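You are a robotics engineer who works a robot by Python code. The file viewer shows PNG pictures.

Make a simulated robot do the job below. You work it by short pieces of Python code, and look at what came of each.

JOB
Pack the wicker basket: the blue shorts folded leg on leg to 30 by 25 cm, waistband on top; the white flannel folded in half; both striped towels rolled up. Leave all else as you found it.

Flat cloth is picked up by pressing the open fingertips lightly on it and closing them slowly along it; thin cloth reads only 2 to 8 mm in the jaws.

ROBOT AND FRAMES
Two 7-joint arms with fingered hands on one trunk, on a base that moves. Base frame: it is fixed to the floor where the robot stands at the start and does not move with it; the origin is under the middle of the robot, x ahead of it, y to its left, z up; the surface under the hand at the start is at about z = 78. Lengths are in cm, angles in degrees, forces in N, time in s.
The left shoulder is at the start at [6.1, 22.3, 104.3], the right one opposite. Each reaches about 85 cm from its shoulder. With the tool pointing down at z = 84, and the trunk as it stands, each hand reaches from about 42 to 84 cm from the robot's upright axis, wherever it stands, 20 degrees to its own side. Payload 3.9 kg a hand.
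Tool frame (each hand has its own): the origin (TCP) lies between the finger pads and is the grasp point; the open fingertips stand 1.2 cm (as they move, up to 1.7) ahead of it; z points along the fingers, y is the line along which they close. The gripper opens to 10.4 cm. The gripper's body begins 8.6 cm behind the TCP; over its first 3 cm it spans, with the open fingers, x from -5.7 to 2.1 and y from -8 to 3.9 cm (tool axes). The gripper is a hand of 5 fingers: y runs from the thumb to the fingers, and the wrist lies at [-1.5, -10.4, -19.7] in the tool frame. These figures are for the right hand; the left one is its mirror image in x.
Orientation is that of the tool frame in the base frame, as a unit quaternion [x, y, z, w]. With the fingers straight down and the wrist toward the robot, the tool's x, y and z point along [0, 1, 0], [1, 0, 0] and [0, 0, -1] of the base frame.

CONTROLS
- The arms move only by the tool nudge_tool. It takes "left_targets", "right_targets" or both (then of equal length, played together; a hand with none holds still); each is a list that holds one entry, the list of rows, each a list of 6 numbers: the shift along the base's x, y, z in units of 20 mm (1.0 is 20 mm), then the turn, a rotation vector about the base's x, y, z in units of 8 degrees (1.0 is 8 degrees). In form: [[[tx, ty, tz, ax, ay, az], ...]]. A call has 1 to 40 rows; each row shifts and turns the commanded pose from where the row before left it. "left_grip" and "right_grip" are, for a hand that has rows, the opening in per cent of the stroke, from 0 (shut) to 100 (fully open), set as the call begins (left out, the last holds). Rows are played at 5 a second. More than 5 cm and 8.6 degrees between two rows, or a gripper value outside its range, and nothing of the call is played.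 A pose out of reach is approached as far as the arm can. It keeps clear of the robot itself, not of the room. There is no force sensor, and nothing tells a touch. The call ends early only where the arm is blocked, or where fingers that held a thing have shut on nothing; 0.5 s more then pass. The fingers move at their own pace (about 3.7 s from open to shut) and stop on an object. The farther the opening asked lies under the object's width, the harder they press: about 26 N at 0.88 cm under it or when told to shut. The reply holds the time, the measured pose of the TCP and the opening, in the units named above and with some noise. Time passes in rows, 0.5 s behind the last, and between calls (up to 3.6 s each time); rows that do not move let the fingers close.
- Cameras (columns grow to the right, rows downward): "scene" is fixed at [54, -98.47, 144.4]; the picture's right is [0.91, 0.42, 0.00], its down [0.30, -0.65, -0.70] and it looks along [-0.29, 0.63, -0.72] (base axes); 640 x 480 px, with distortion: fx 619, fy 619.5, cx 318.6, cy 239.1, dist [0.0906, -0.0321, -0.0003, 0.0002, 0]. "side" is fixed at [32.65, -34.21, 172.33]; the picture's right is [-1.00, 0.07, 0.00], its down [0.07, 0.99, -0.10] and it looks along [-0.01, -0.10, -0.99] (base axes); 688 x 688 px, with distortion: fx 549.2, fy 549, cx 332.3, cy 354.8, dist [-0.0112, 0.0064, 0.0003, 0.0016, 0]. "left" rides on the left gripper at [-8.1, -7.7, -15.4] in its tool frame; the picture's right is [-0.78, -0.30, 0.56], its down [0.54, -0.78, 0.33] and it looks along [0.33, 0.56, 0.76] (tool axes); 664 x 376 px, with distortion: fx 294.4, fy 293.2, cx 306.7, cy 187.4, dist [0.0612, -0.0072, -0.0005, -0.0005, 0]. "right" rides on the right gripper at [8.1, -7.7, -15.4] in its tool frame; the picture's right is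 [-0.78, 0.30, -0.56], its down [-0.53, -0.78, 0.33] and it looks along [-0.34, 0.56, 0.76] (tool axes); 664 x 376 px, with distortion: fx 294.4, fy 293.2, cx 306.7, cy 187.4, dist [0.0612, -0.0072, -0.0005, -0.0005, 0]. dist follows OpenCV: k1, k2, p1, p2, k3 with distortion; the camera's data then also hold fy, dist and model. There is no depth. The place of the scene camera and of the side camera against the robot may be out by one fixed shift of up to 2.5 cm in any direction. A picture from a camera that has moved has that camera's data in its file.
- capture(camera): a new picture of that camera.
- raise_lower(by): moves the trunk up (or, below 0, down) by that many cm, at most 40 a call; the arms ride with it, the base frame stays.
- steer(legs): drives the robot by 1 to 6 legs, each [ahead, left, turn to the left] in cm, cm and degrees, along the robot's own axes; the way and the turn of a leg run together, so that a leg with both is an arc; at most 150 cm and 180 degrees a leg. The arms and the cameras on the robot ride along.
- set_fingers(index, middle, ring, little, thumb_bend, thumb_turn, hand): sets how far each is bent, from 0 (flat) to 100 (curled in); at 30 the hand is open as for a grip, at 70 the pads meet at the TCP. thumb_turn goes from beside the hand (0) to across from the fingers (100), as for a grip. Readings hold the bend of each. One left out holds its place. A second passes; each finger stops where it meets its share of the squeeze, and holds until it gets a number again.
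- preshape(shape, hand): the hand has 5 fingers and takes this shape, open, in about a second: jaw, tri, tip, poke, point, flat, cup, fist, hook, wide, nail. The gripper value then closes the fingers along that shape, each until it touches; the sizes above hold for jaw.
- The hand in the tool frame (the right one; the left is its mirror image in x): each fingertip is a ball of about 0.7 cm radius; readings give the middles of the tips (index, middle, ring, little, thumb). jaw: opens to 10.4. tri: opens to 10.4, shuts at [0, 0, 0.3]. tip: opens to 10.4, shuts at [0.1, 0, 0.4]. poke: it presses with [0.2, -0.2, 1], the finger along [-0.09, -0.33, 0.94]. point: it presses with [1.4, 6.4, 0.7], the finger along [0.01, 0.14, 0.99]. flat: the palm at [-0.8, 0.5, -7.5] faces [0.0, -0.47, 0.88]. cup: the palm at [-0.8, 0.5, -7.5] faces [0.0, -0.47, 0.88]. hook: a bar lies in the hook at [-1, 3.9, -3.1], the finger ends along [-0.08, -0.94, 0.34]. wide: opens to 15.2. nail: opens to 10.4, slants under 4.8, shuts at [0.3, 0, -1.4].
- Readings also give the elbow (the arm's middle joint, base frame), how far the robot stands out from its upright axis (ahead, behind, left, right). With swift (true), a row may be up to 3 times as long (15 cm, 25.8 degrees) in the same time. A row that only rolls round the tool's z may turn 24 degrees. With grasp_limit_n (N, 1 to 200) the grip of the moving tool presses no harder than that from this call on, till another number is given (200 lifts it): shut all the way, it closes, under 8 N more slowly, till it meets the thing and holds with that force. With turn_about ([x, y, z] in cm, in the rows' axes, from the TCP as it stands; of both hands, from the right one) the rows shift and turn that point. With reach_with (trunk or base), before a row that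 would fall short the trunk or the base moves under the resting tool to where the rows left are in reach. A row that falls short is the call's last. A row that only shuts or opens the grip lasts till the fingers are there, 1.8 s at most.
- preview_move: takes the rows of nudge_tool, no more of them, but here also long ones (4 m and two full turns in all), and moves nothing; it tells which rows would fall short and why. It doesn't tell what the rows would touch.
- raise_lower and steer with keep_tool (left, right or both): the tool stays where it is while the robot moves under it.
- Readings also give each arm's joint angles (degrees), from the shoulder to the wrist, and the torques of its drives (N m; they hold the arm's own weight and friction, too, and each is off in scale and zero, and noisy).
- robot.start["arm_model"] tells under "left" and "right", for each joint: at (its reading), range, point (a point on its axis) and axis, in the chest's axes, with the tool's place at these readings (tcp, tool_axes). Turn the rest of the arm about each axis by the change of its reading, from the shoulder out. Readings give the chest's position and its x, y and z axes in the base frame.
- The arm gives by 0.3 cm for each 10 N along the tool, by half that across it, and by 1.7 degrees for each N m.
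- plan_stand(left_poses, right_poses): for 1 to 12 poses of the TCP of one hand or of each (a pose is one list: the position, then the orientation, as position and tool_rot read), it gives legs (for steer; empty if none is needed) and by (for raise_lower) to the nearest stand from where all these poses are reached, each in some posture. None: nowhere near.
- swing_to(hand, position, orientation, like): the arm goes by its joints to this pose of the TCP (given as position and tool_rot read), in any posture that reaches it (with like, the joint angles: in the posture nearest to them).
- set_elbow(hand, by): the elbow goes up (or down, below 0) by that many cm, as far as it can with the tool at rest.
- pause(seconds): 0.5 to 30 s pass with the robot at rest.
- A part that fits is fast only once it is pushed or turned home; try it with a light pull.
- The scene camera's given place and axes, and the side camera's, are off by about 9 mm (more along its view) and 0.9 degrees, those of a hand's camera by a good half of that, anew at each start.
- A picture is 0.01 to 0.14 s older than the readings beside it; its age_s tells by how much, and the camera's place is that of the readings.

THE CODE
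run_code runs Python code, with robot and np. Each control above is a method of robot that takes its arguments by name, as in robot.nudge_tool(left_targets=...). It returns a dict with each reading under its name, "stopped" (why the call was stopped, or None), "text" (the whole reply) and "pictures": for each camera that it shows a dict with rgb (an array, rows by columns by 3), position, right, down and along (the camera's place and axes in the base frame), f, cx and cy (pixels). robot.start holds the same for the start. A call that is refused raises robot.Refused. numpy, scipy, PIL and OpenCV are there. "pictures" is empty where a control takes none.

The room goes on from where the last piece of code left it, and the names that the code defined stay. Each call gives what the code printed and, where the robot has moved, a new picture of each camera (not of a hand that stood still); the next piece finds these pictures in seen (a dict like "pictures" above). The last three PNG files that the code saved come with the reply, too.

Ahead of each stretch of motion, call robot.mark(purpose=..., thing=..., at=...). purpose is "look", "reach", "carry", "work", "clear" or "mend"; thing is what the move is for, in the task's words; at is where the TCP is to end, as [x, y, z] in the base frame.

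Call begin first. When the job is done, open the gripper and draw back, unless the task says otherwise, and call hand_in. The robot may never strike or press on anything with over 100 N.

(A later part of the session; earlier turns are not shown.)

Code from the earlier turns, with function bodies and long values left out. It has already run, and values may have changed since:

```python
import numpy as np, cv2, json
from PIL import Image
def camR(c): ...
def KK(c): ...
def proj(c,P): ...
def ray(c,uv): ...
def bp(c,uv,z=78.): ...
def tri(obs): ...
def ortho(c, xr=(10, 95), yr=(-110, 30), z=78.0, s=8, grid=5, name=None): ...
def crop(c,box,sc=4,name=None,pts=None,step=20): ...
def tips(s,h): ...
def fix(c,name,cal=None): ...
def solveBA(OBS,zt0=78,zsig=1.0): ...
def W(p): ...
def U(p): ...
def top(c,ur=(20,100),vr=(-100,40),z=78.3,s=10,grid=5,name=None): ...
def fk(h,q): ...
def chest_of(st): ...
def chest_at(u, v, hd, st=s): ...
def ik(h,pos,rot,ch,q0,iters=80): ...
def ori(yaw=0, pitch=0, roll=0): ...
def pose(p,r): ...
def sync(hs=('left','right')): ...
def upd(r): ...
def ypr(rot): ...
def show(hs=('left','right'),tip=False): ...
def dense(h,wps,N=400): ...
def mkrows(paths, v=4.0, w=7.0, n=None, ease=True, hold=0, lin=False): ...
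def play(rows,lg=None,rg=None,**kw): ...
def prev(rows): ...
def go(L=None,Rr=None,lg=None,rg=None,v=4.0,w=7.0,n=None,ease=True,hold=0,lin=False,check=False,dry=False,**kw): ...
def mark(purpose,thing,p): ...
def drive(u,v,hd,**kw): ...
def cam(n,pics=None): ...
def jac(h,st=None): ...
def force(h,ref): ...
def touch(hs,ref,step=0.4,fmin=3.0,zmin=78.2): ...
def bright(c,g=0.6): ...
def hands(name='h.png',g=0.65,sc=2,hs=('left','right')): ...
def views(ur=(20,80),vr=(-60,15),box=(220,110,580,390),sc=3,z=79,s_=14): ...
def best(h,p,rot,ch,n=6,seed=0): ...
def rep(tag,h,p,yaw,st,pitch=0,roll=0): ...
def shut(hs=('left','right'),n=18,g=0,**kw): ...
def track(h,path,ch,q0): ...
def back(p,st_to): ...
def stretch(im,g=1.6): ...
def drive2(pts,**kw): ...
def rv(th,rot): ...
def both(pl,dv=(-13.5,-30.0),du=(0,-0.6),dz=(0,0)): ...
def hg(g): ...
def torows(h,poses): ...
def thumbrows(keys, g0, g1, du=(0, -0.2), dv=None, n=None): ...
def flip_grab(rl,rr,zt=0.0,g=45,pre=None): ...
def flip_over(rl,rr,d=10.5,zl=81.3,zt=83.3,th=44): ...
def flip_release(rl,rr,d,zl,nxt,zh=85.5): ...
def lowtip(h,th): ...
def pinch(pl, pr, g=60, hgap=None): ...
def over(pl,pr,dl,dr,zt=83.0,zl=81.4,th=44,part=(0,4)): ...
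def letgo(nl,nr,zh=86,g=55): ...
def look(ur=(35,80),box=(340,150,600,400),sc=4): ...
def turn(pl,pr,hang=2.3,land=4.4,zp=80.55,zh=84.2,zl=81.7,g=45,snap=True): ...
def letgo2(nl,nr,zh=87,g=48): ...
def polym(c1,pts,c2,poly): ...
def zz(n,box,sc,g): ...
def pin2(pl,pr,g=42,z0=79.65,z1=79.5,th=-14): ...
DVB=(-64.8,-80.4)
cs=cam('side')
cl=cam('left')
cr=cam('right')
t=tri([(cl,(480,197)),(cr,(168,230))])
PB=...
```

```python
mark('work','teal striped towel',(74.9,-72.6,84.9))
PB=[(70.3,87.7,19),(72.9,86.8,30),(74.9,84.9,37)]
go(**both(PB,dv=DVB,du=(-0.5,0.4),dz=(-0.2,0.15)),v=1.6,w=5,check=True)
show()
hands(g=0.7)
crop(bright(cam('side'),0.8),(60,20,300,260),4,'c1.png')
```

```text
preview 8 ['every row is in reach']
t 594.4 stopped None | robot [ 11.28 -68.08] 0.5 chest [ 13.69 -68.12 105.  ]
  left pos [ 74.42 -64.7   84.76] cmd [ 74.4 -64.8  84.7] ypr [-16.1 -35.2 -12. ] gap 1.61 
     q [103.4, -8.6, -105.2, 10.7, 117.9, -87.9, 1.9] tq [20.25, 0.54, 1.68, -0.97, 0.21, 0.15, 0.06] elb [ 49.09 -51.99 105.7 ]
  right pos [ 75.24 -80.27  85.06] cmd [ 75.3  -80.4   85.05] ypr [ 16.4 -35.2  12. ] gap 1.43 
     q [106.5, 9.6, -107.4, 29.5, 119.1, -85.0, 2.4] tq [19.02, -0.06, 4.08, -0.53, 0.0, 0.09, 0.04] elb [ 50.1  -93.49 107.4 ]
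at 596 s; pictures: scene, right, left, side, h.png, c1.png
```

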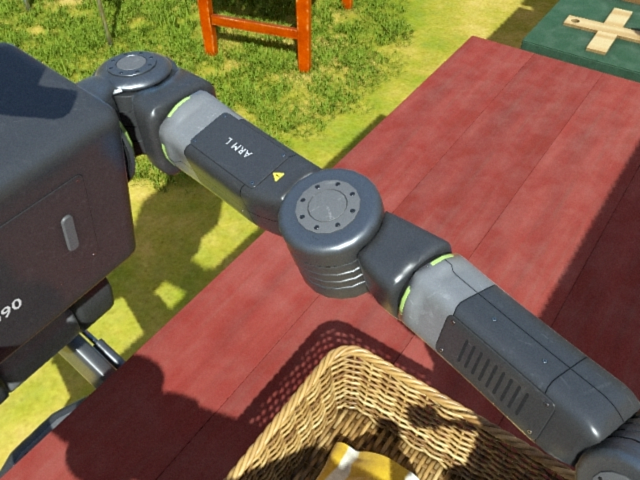

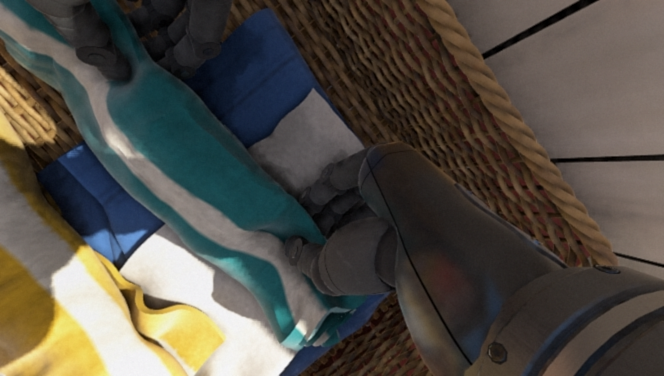

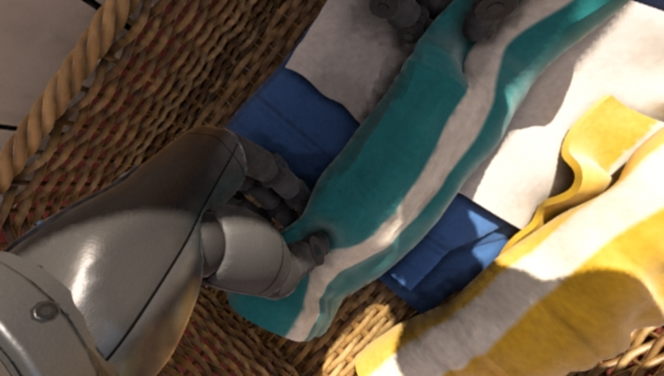

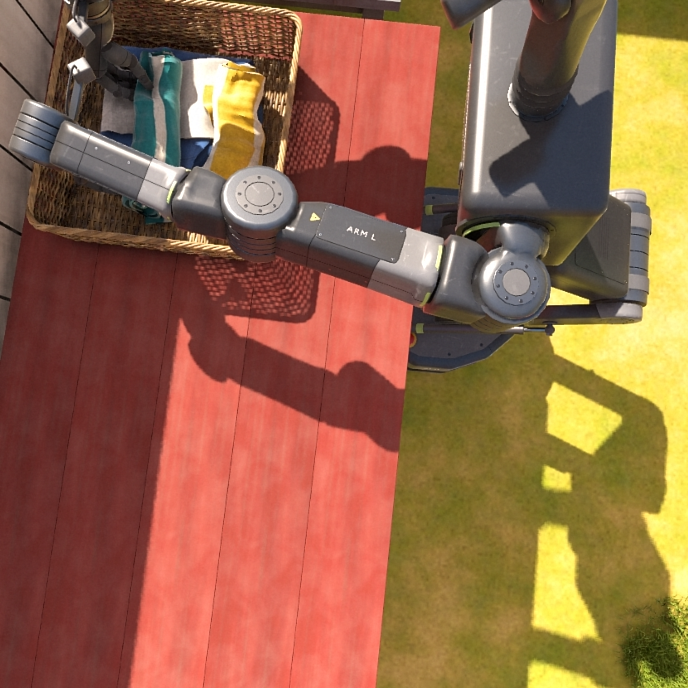

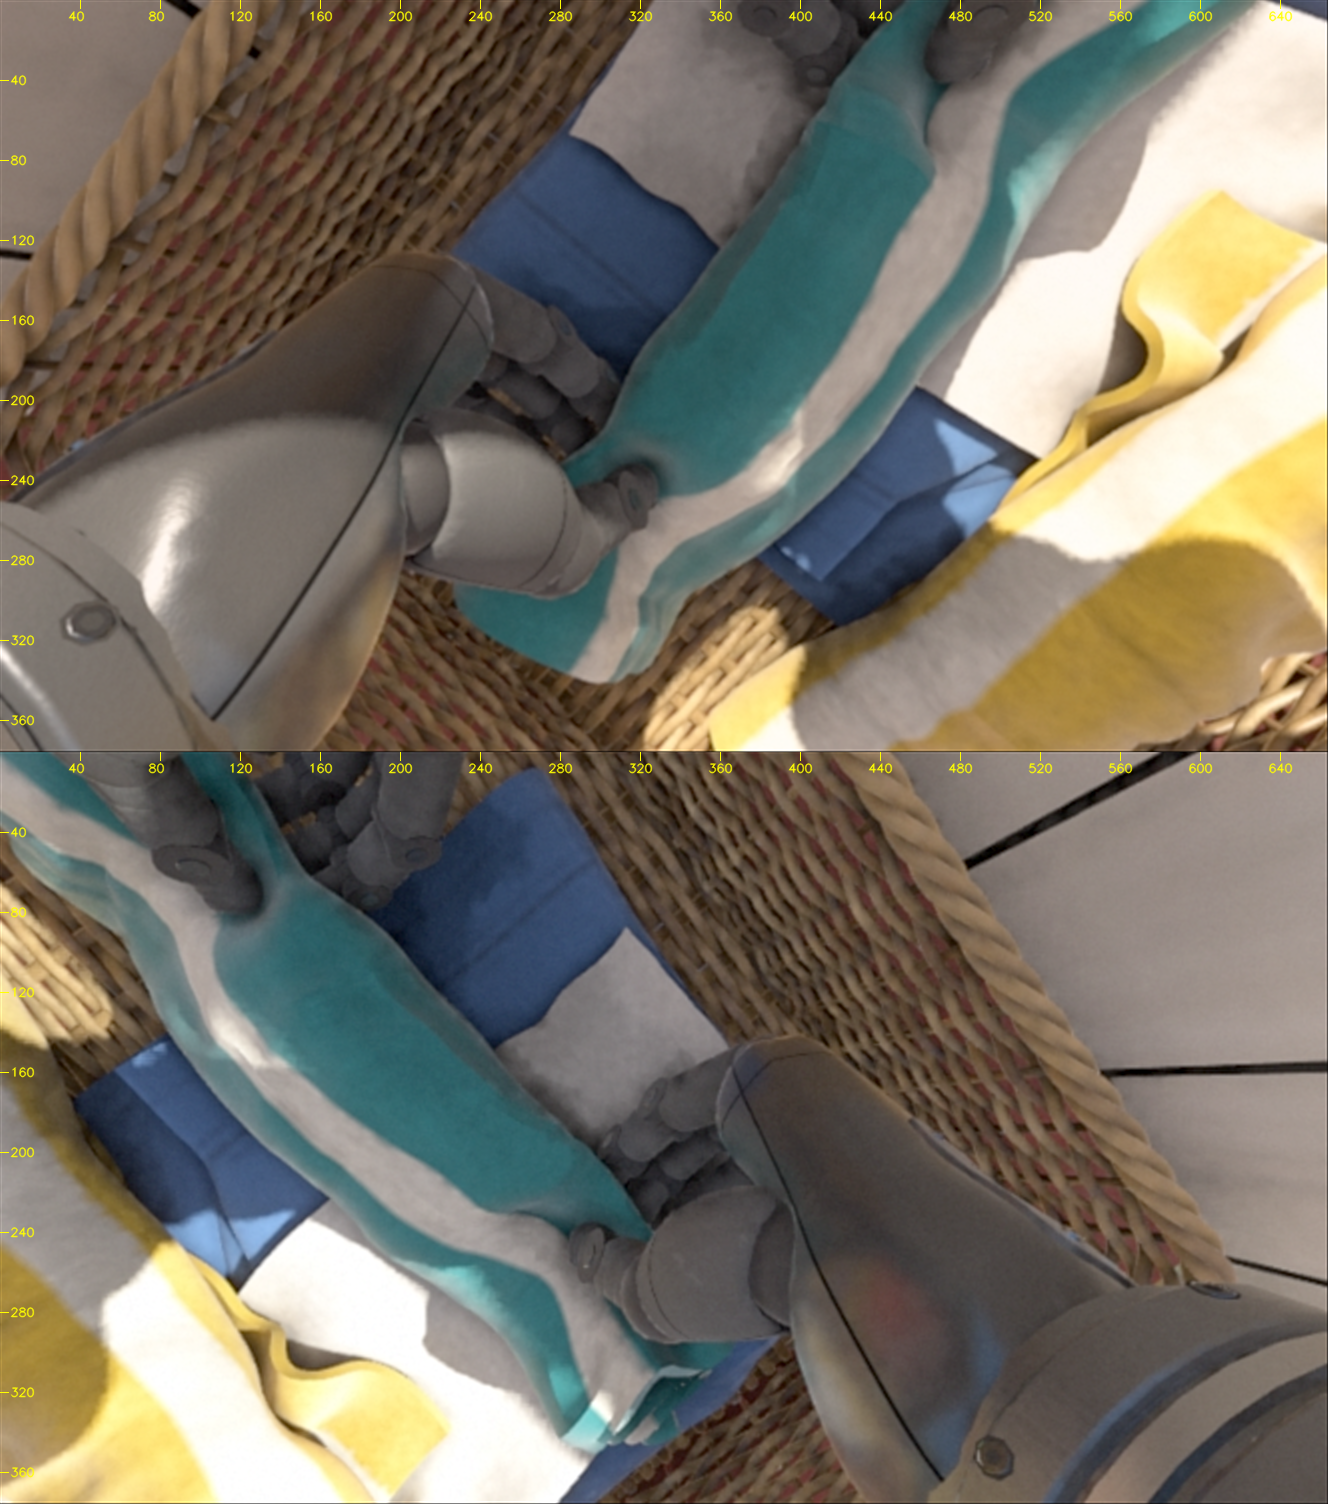

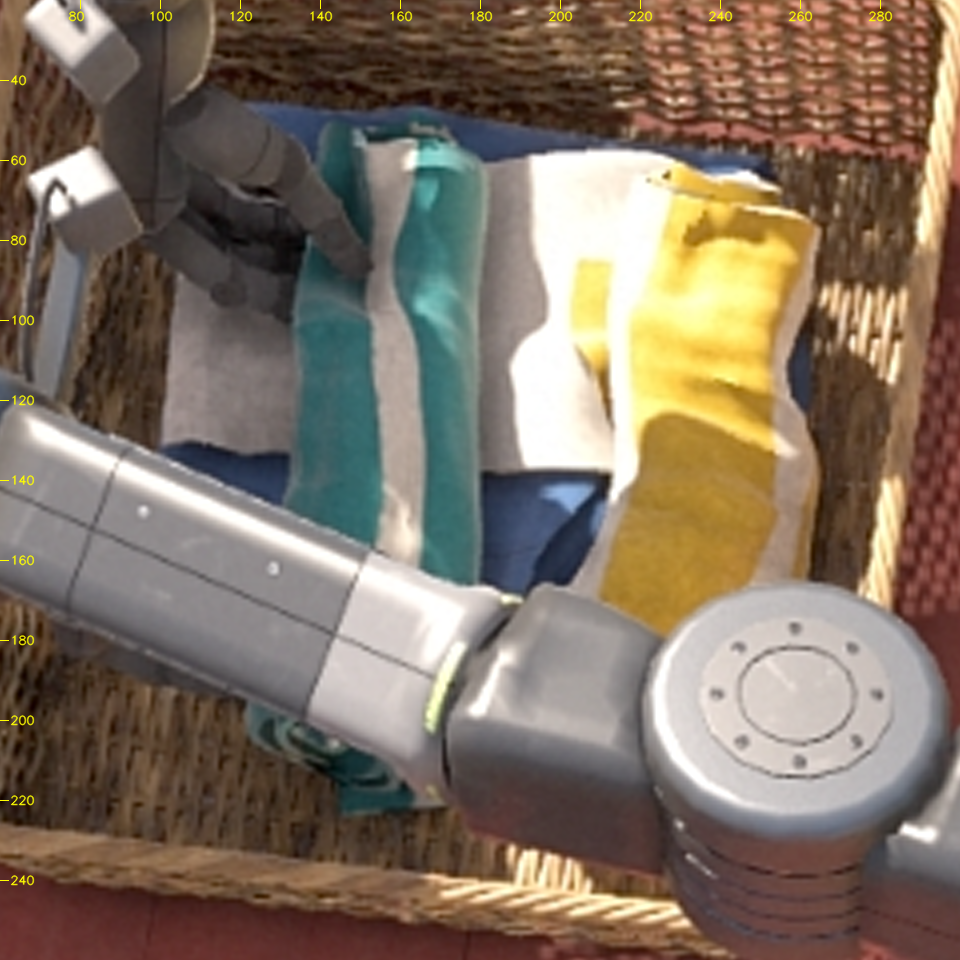

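```python
mark('clear','teal striped towel',(72,-72.6,100))
PB=[(75.3,85.3,31),(76.0,86.0,20),(77.0,86.5,8),(77.7,87.0,-2),(77.2,90.5,-7),(72,100,-12)]
go(**both(PB,dv=DVB,du=(-0.5,0.4),dz=(-0.2,0.15)),lg=50,rg=50,v=1.7,w=6,check=True)
show()
hands(g=0.7)
crop(bright(cam('side'),0.8),(60,20,300,260),4,'c1.png')
```

```text
preview 18 ['every row is in reach']
t 600.9 stopped None | robot [ 11.29 -68.08] 0.5 chest [ 13.52 -68.12 105.07]
  left pos [ 71.4  -64.58  99.83] cmd [ 71.5 -64.8  99.8] ypr [-19.5  11.2   4. ] gap 5.24 
     q [130.5, 25.2, -107.1, 95.9, 74.3, -56.2, 58.5] tq [15.11, -0.42, 7.07, -2.83, -0.71, 0.48, 0.02] elb [ 43.29 -33.13 119.3 ]
  right pos [ 72.28 -80.3  100.18] cmd [ 72.4  -80.4  100.15] ypr [19.3 11.2 -4.1] gap 5.24 
     q [138.7, 37.2, -118.8, 99.8, 80.6, -48.0, 50.0] tq [13.1, -2.24, 7.53, -1.97, -0.69, 0.44, -0.01] elb [  39.62 -108.43  120.7 ]
at 601 s; pictures: scene, right, left, side, h.png, c1.png
```

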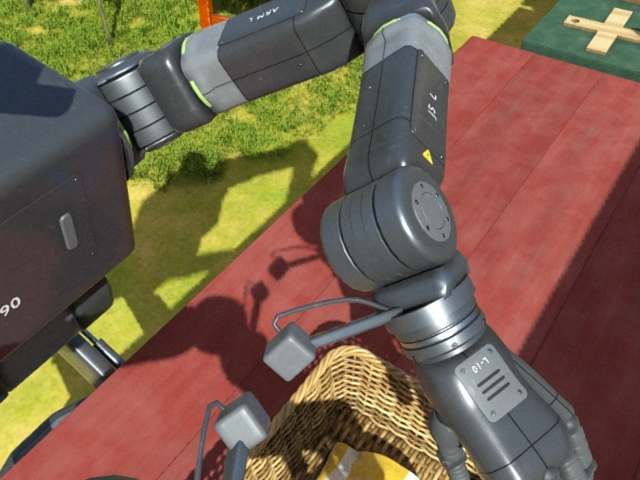

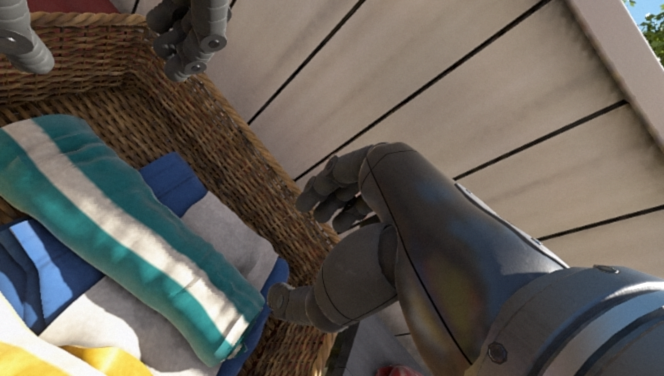

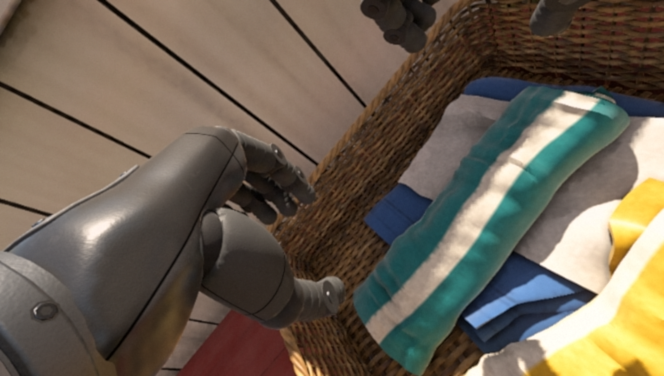

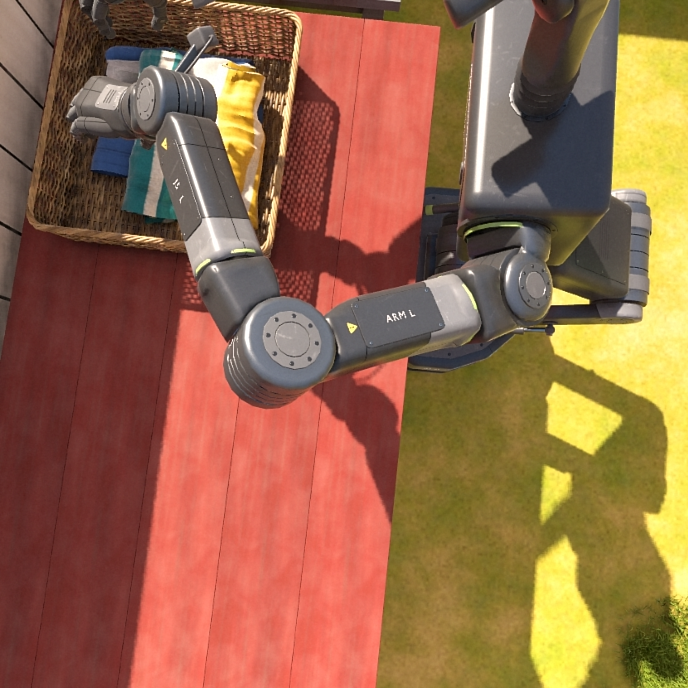

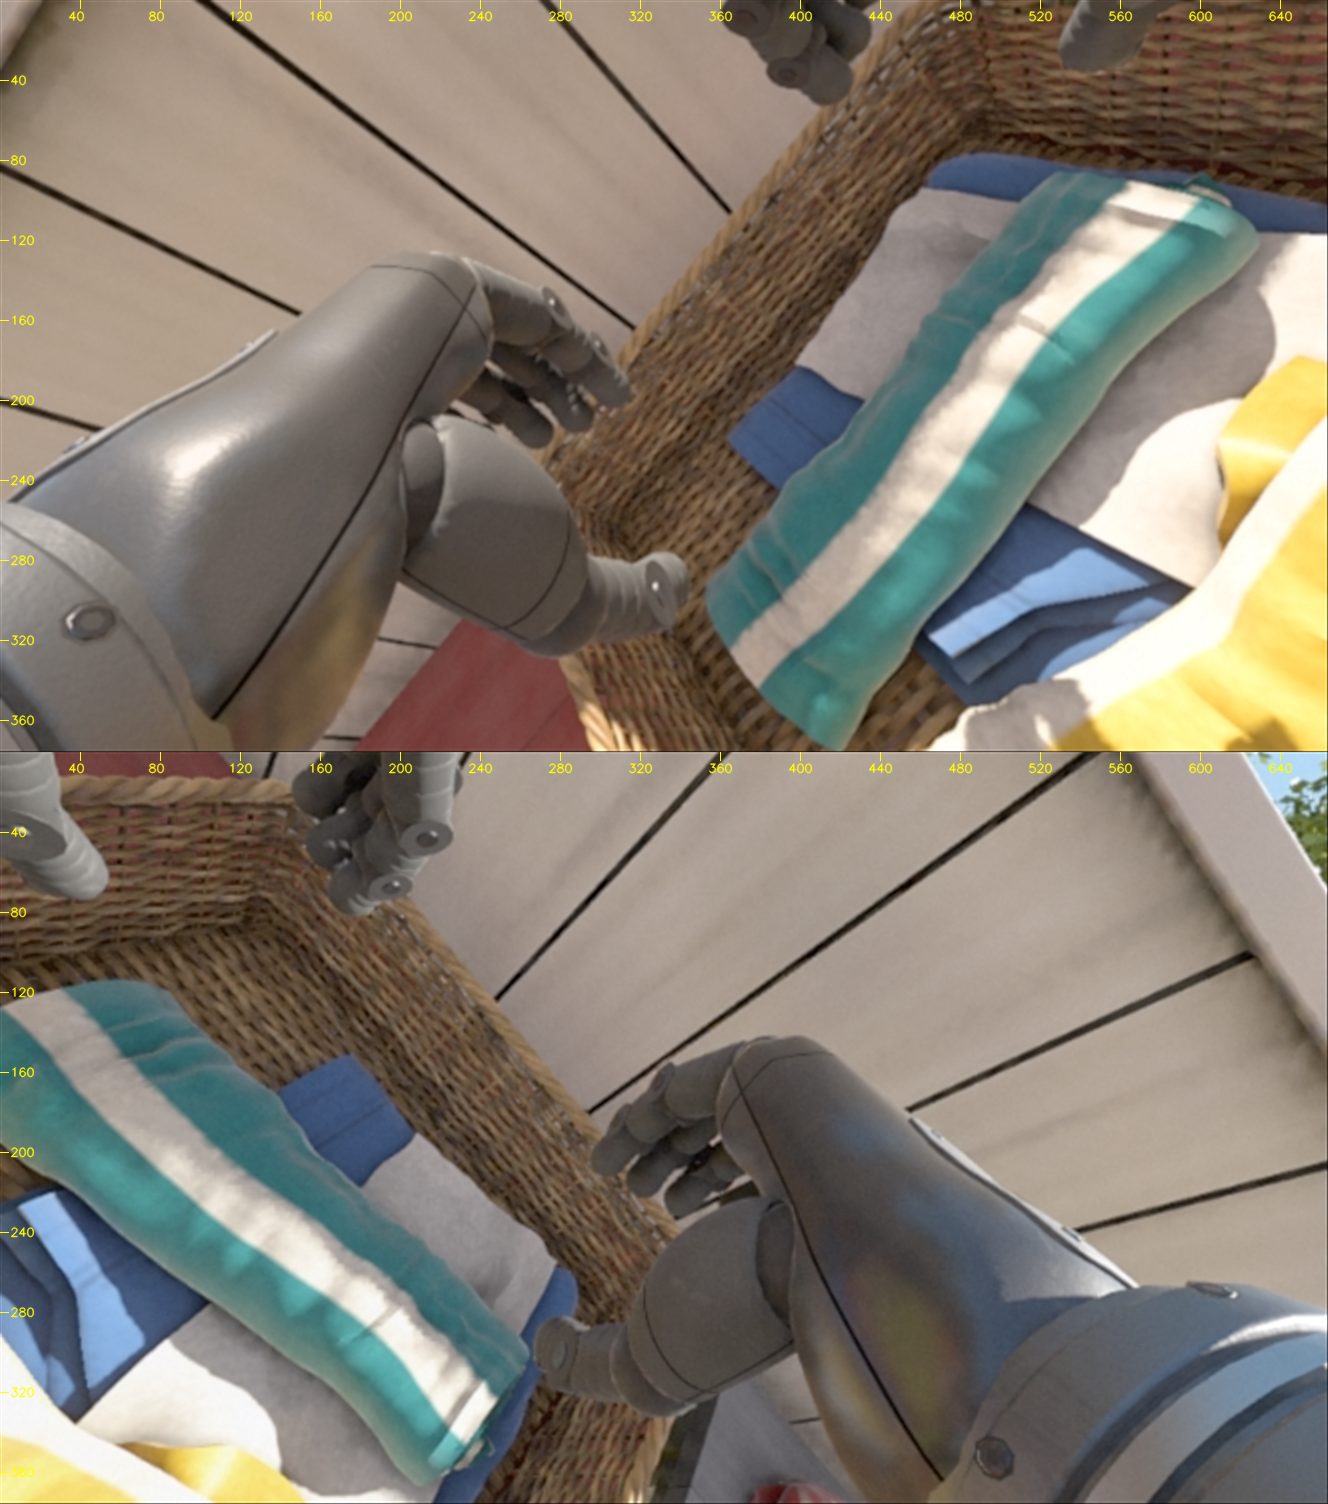

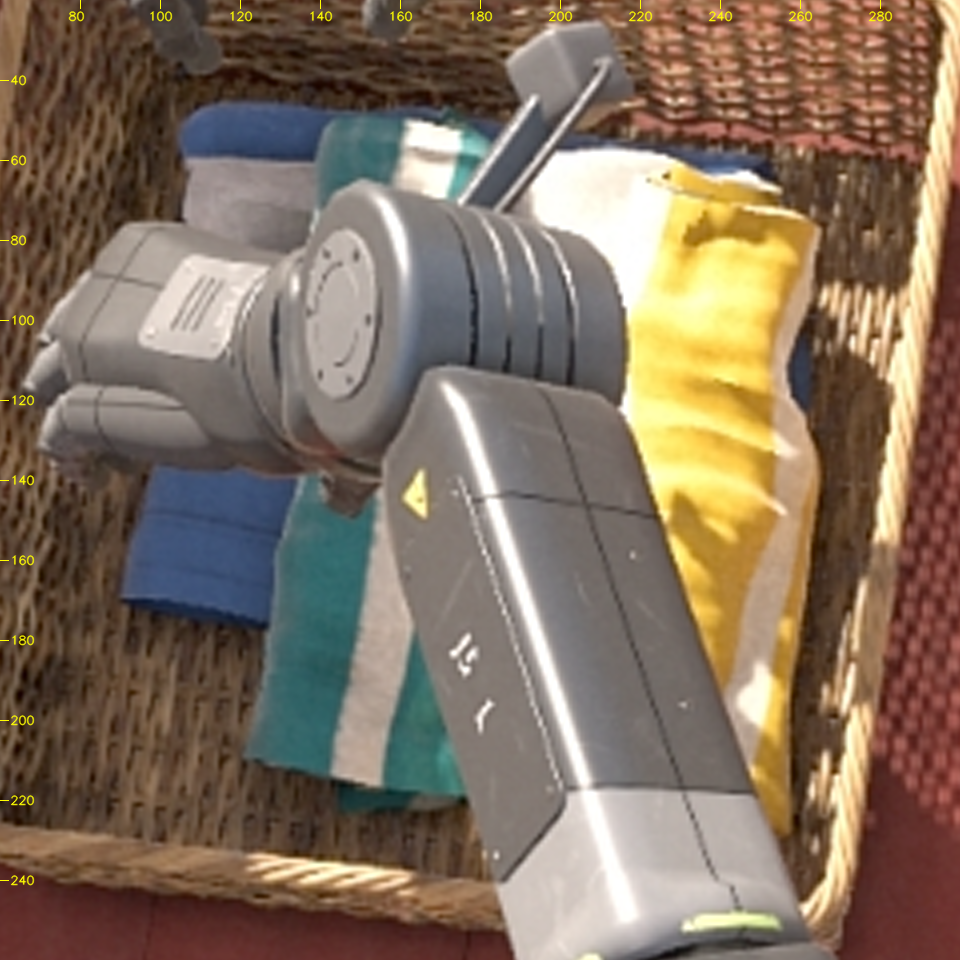

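```python
mark('clear','wicker basket',(42,-72.6,100))
drive(-18,-68,0.5)
show()
c=cam('side')
top(c,(45,95),(-97,-48),s=20,name='o1.png',z=82.5)
crop(bright(c,0.75),(60,20,300,260),4,'c1.png')
hands(g=0.7)
```

```text
t 603.6 stopped None | robot [-17.63 -68.  ] 0.5 chest [-15.41 -68.02 105.08]
  left pos [ 42.5  -64.81  99.83] cmd [ 42.5  -64.81  99.83] ypr [-19.8  11.2   4. ] gap 5.24 
     q [130.5, 25.2, -107.1, 95.8, 74.4, -56.2, 58.4] tq [14.82, -0.62, 7.44, -2.89, -0.71, 0.45, 0.06] elb [ 14.54 -33.22 119.3 ]
  right pos [ 43.34 -80.47 100.14] cmd [ 43.34 -80.47 100.14] ypr [19.  11.3 -4.1] gap 5.24 
     q [138.7, 37.1, -118.7, 99.7, 80.7, -48.0, 49.9] tq [13.72, -2.16, 7.45, -1.77, -0.7, 0.35, 0.03] elb [  10.44 -108.4   120.7 ]
at 604 s; pictures: scene, right, left, side, o1.png, c1.png, h.png
```

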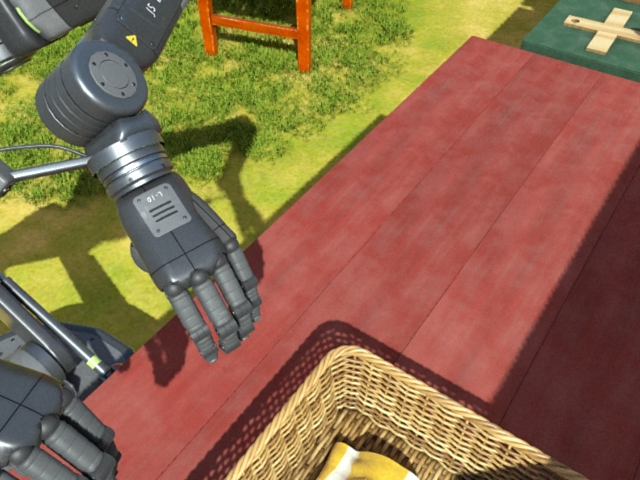

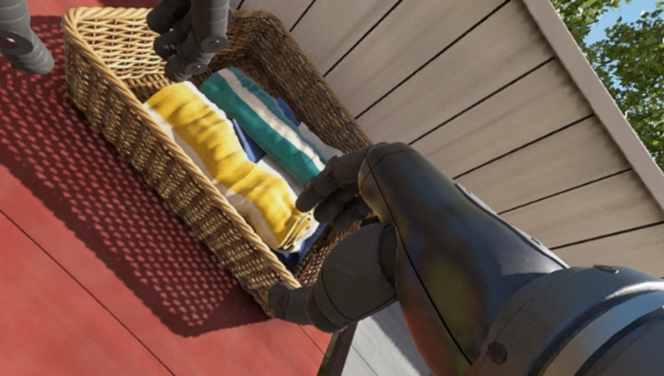

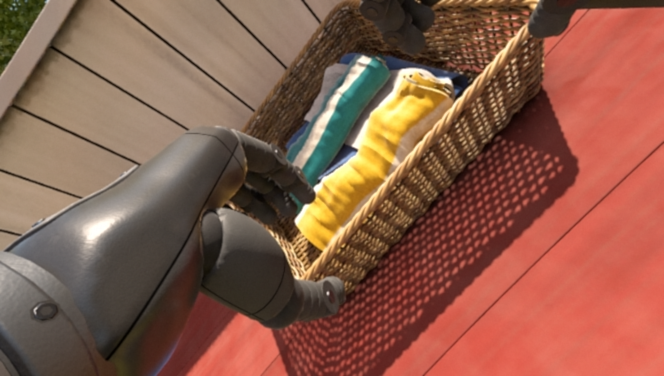

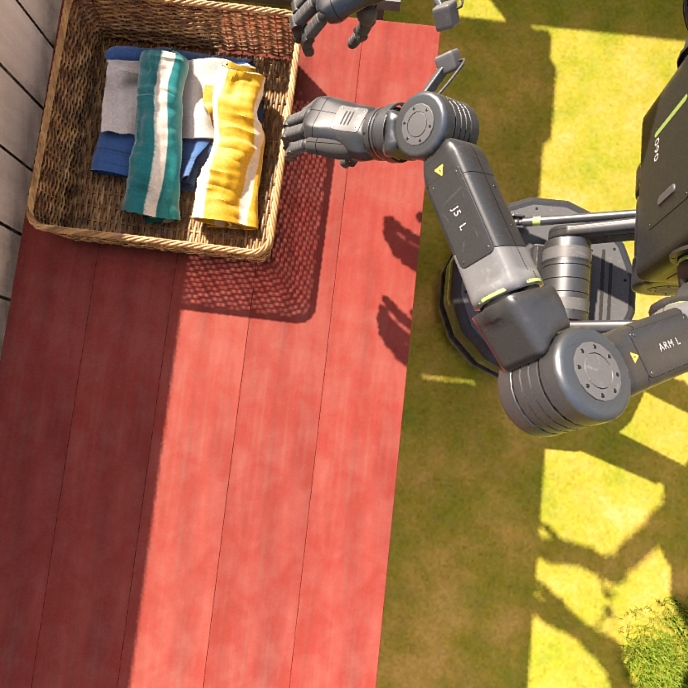

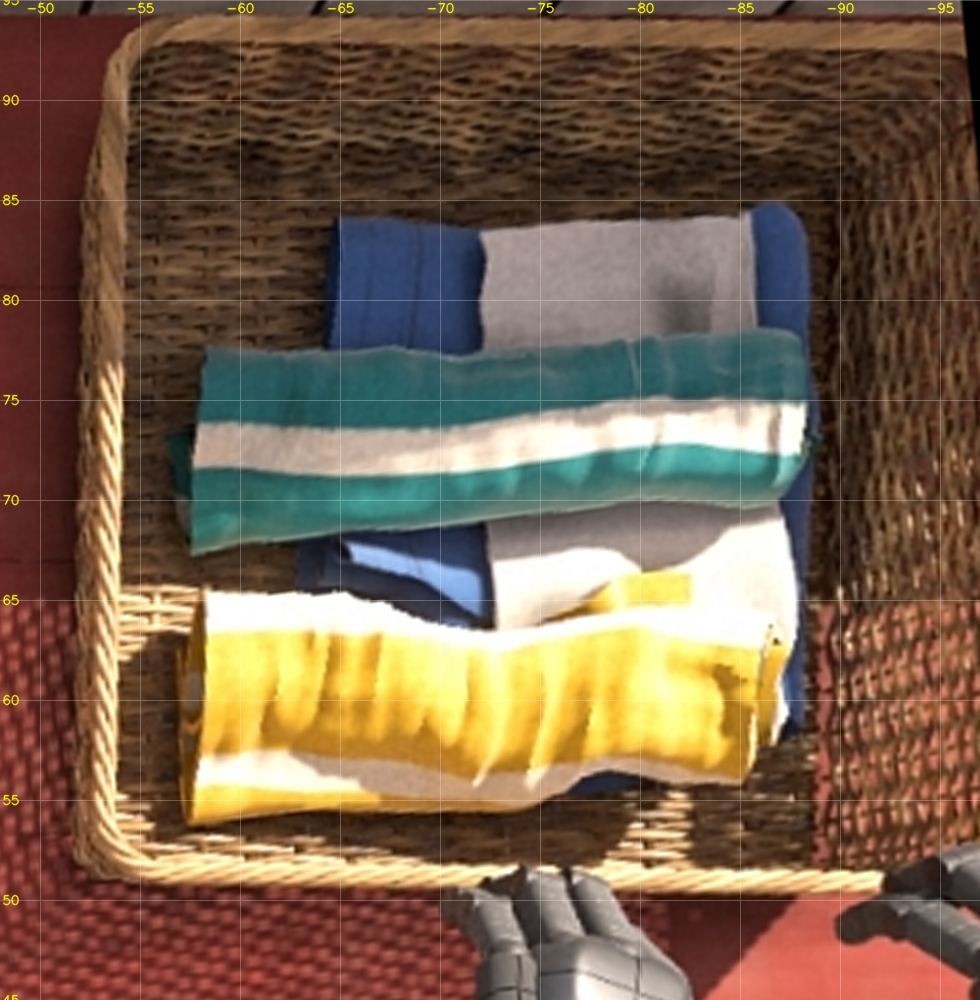

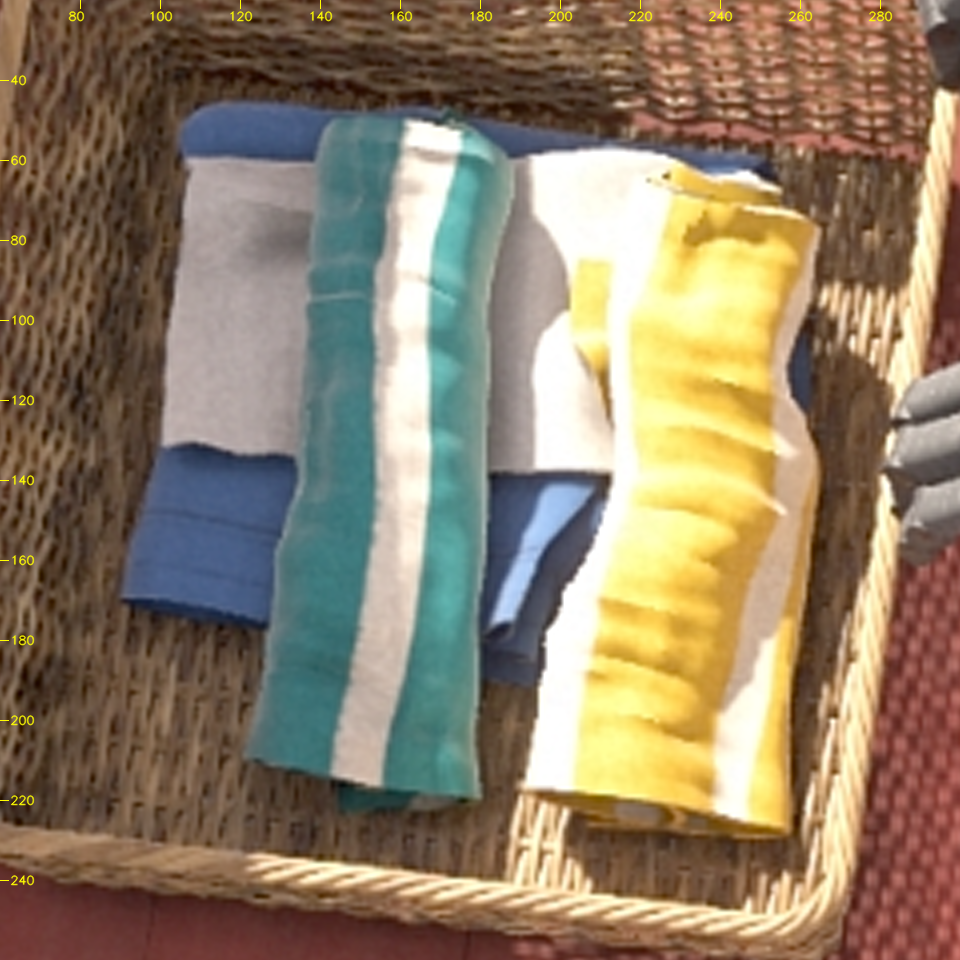

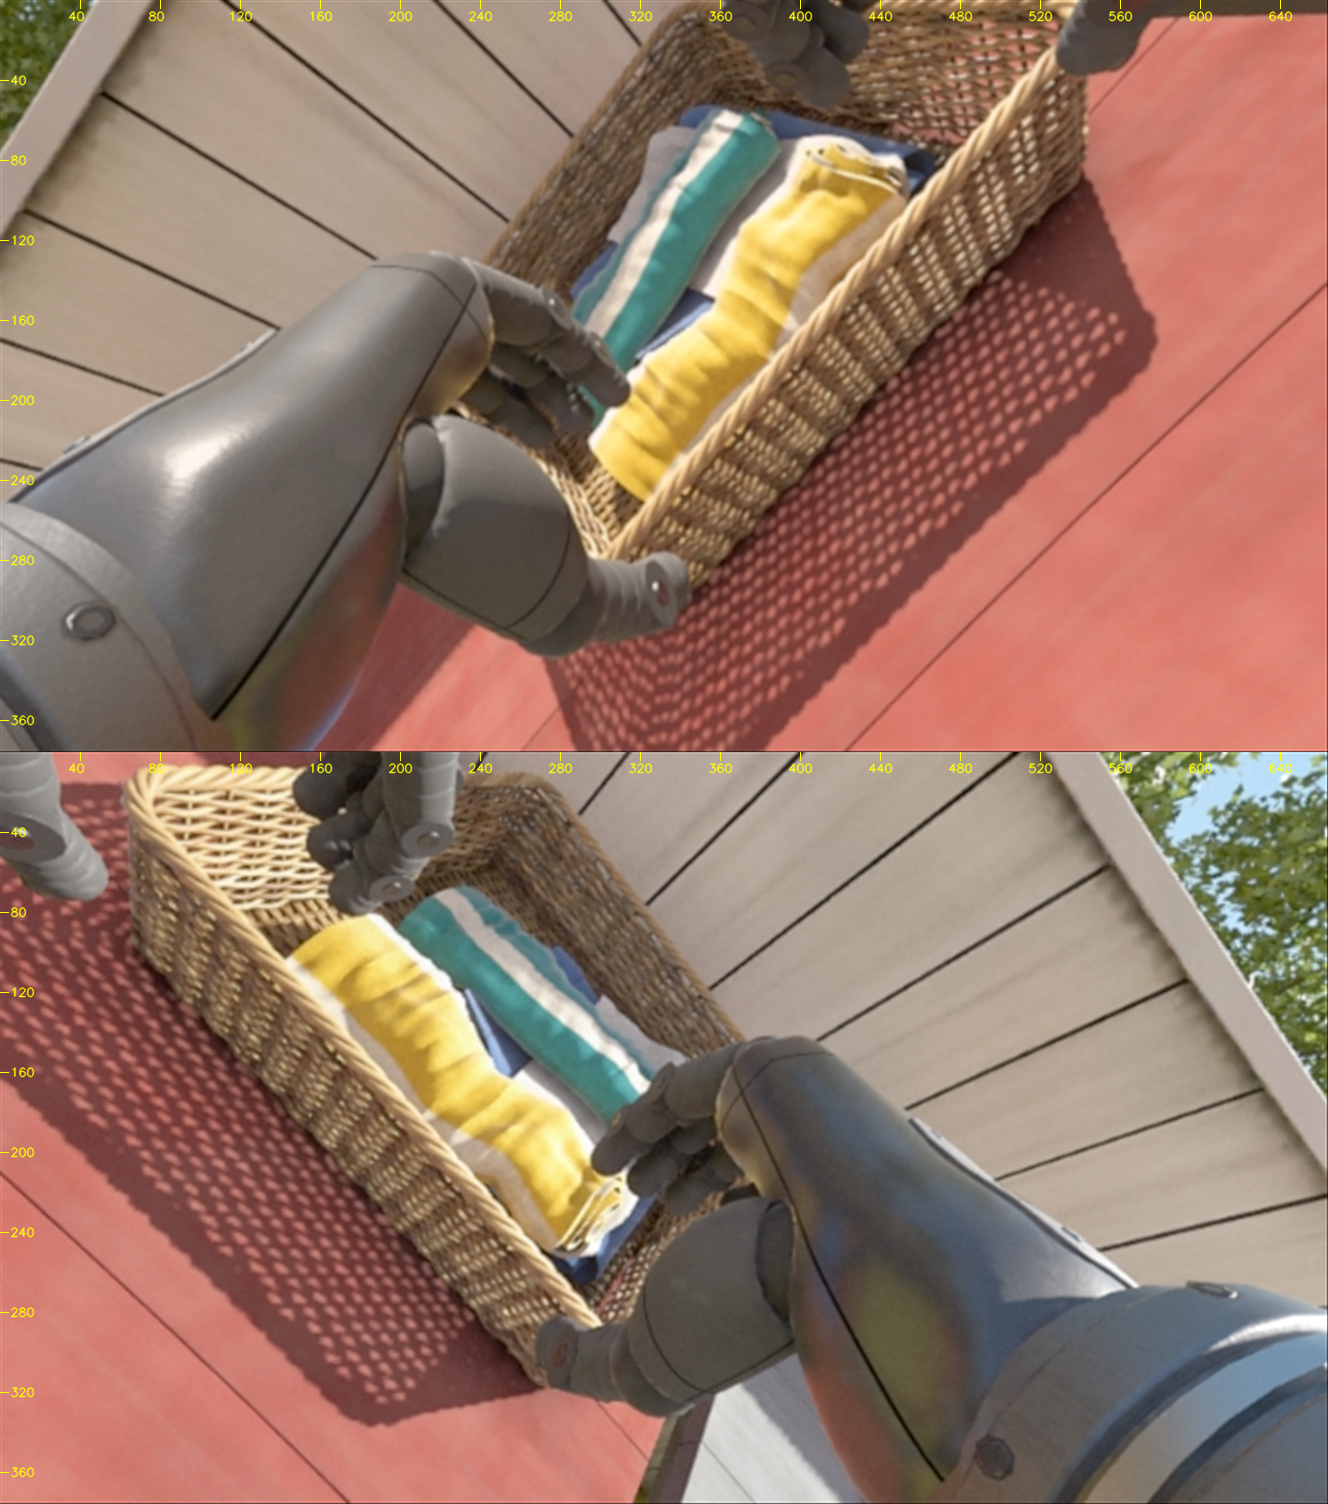

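```python
s0=robot.start['pictures']
c2=cam('side');sc2=cam('scene')
Image.fromarray(np.hstack([s0['side']['rgb'],c2['rgb']])).save('o1.png')
Image.fromarray(np.hstack([s0['scene']['rgb'],sc2['rgb']])).save('c1.png')
g=lambda x:cv2.GaussianBlur(cv2.cvtColor(np.ascontiguousarray(x[40:235,85:270]),cv2.COLOR_RGB2GRAY).astype(np.float32),(0,0),1.2)
d=np.abs(g(c['rgb'])-g(c2['rgb']));print('basket change',d.mean().round(2),d.max().round(1))
print('shorts corners',[U(bp(c2,p,z))[0].round(1).tolist() for p,z in [((91,170),81),((106,47),80.5),((253,58),80.3),((190,191),79.5),((262,118),80)]])
```

```text
basket change 0.51 2.9
shorts corners [[84.8, -65.4, 81.0], [85.9, -89.1, 80.5], [58.9, -89.9, 80.3], [67.2, -64.0, 79.5], [55.9, -78.7, 80.0]]
at 604 s; pictures: o1.png, c1.png
```

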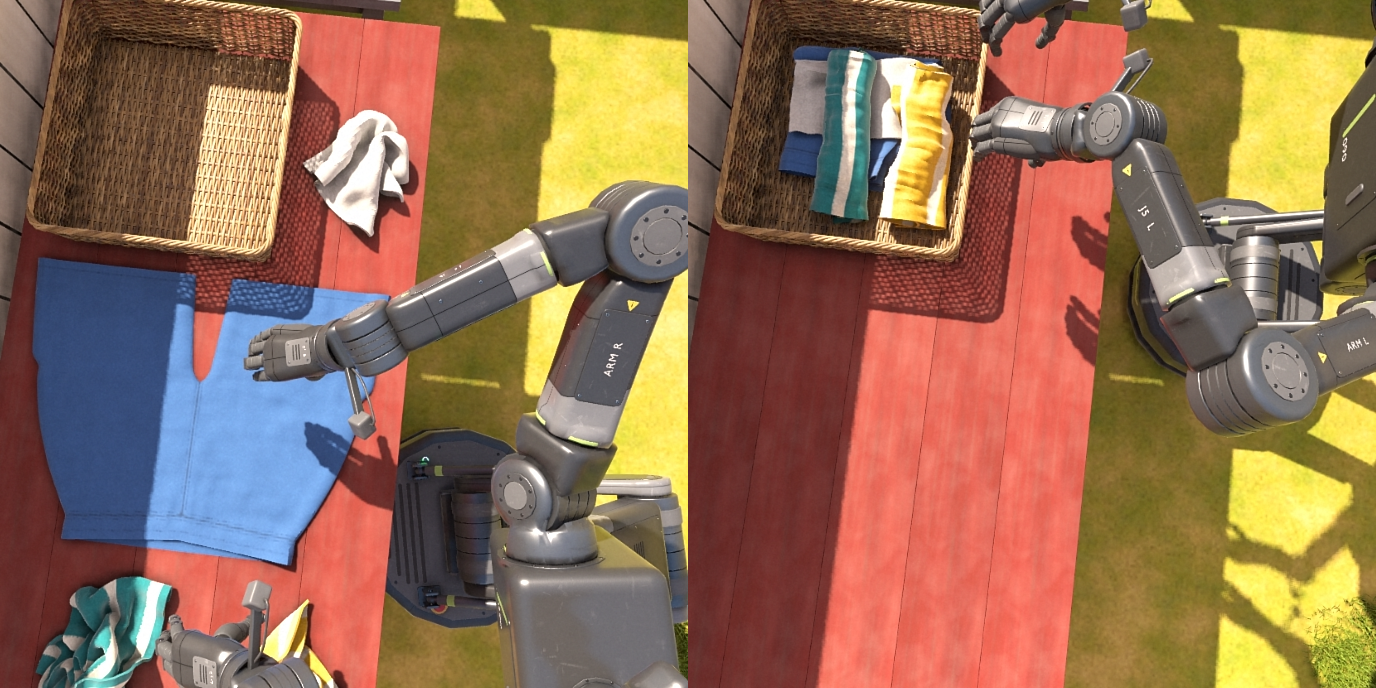

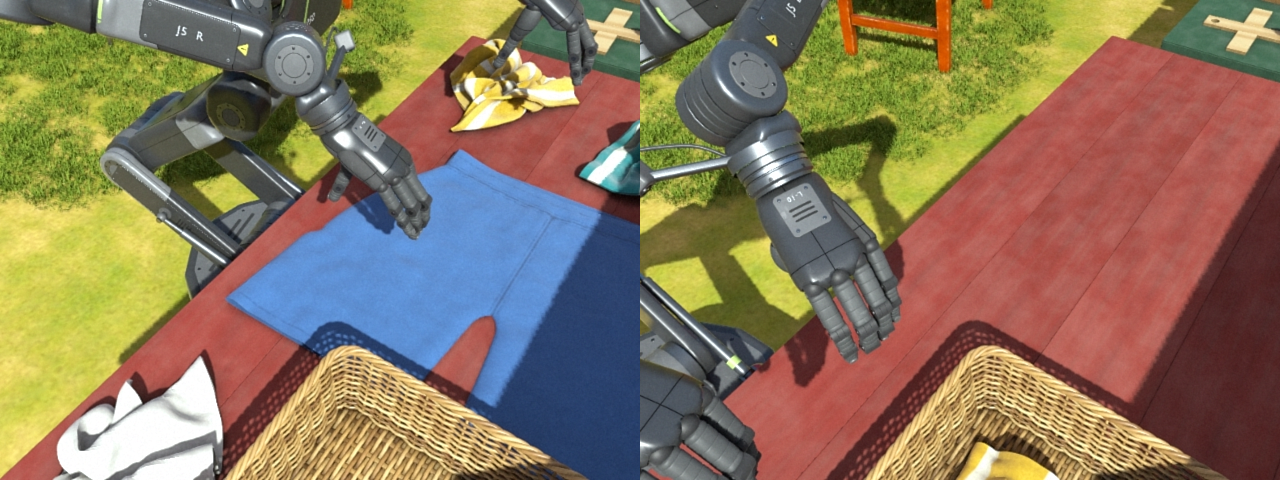

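Request:
hand_in()

```text
Handed in.
```

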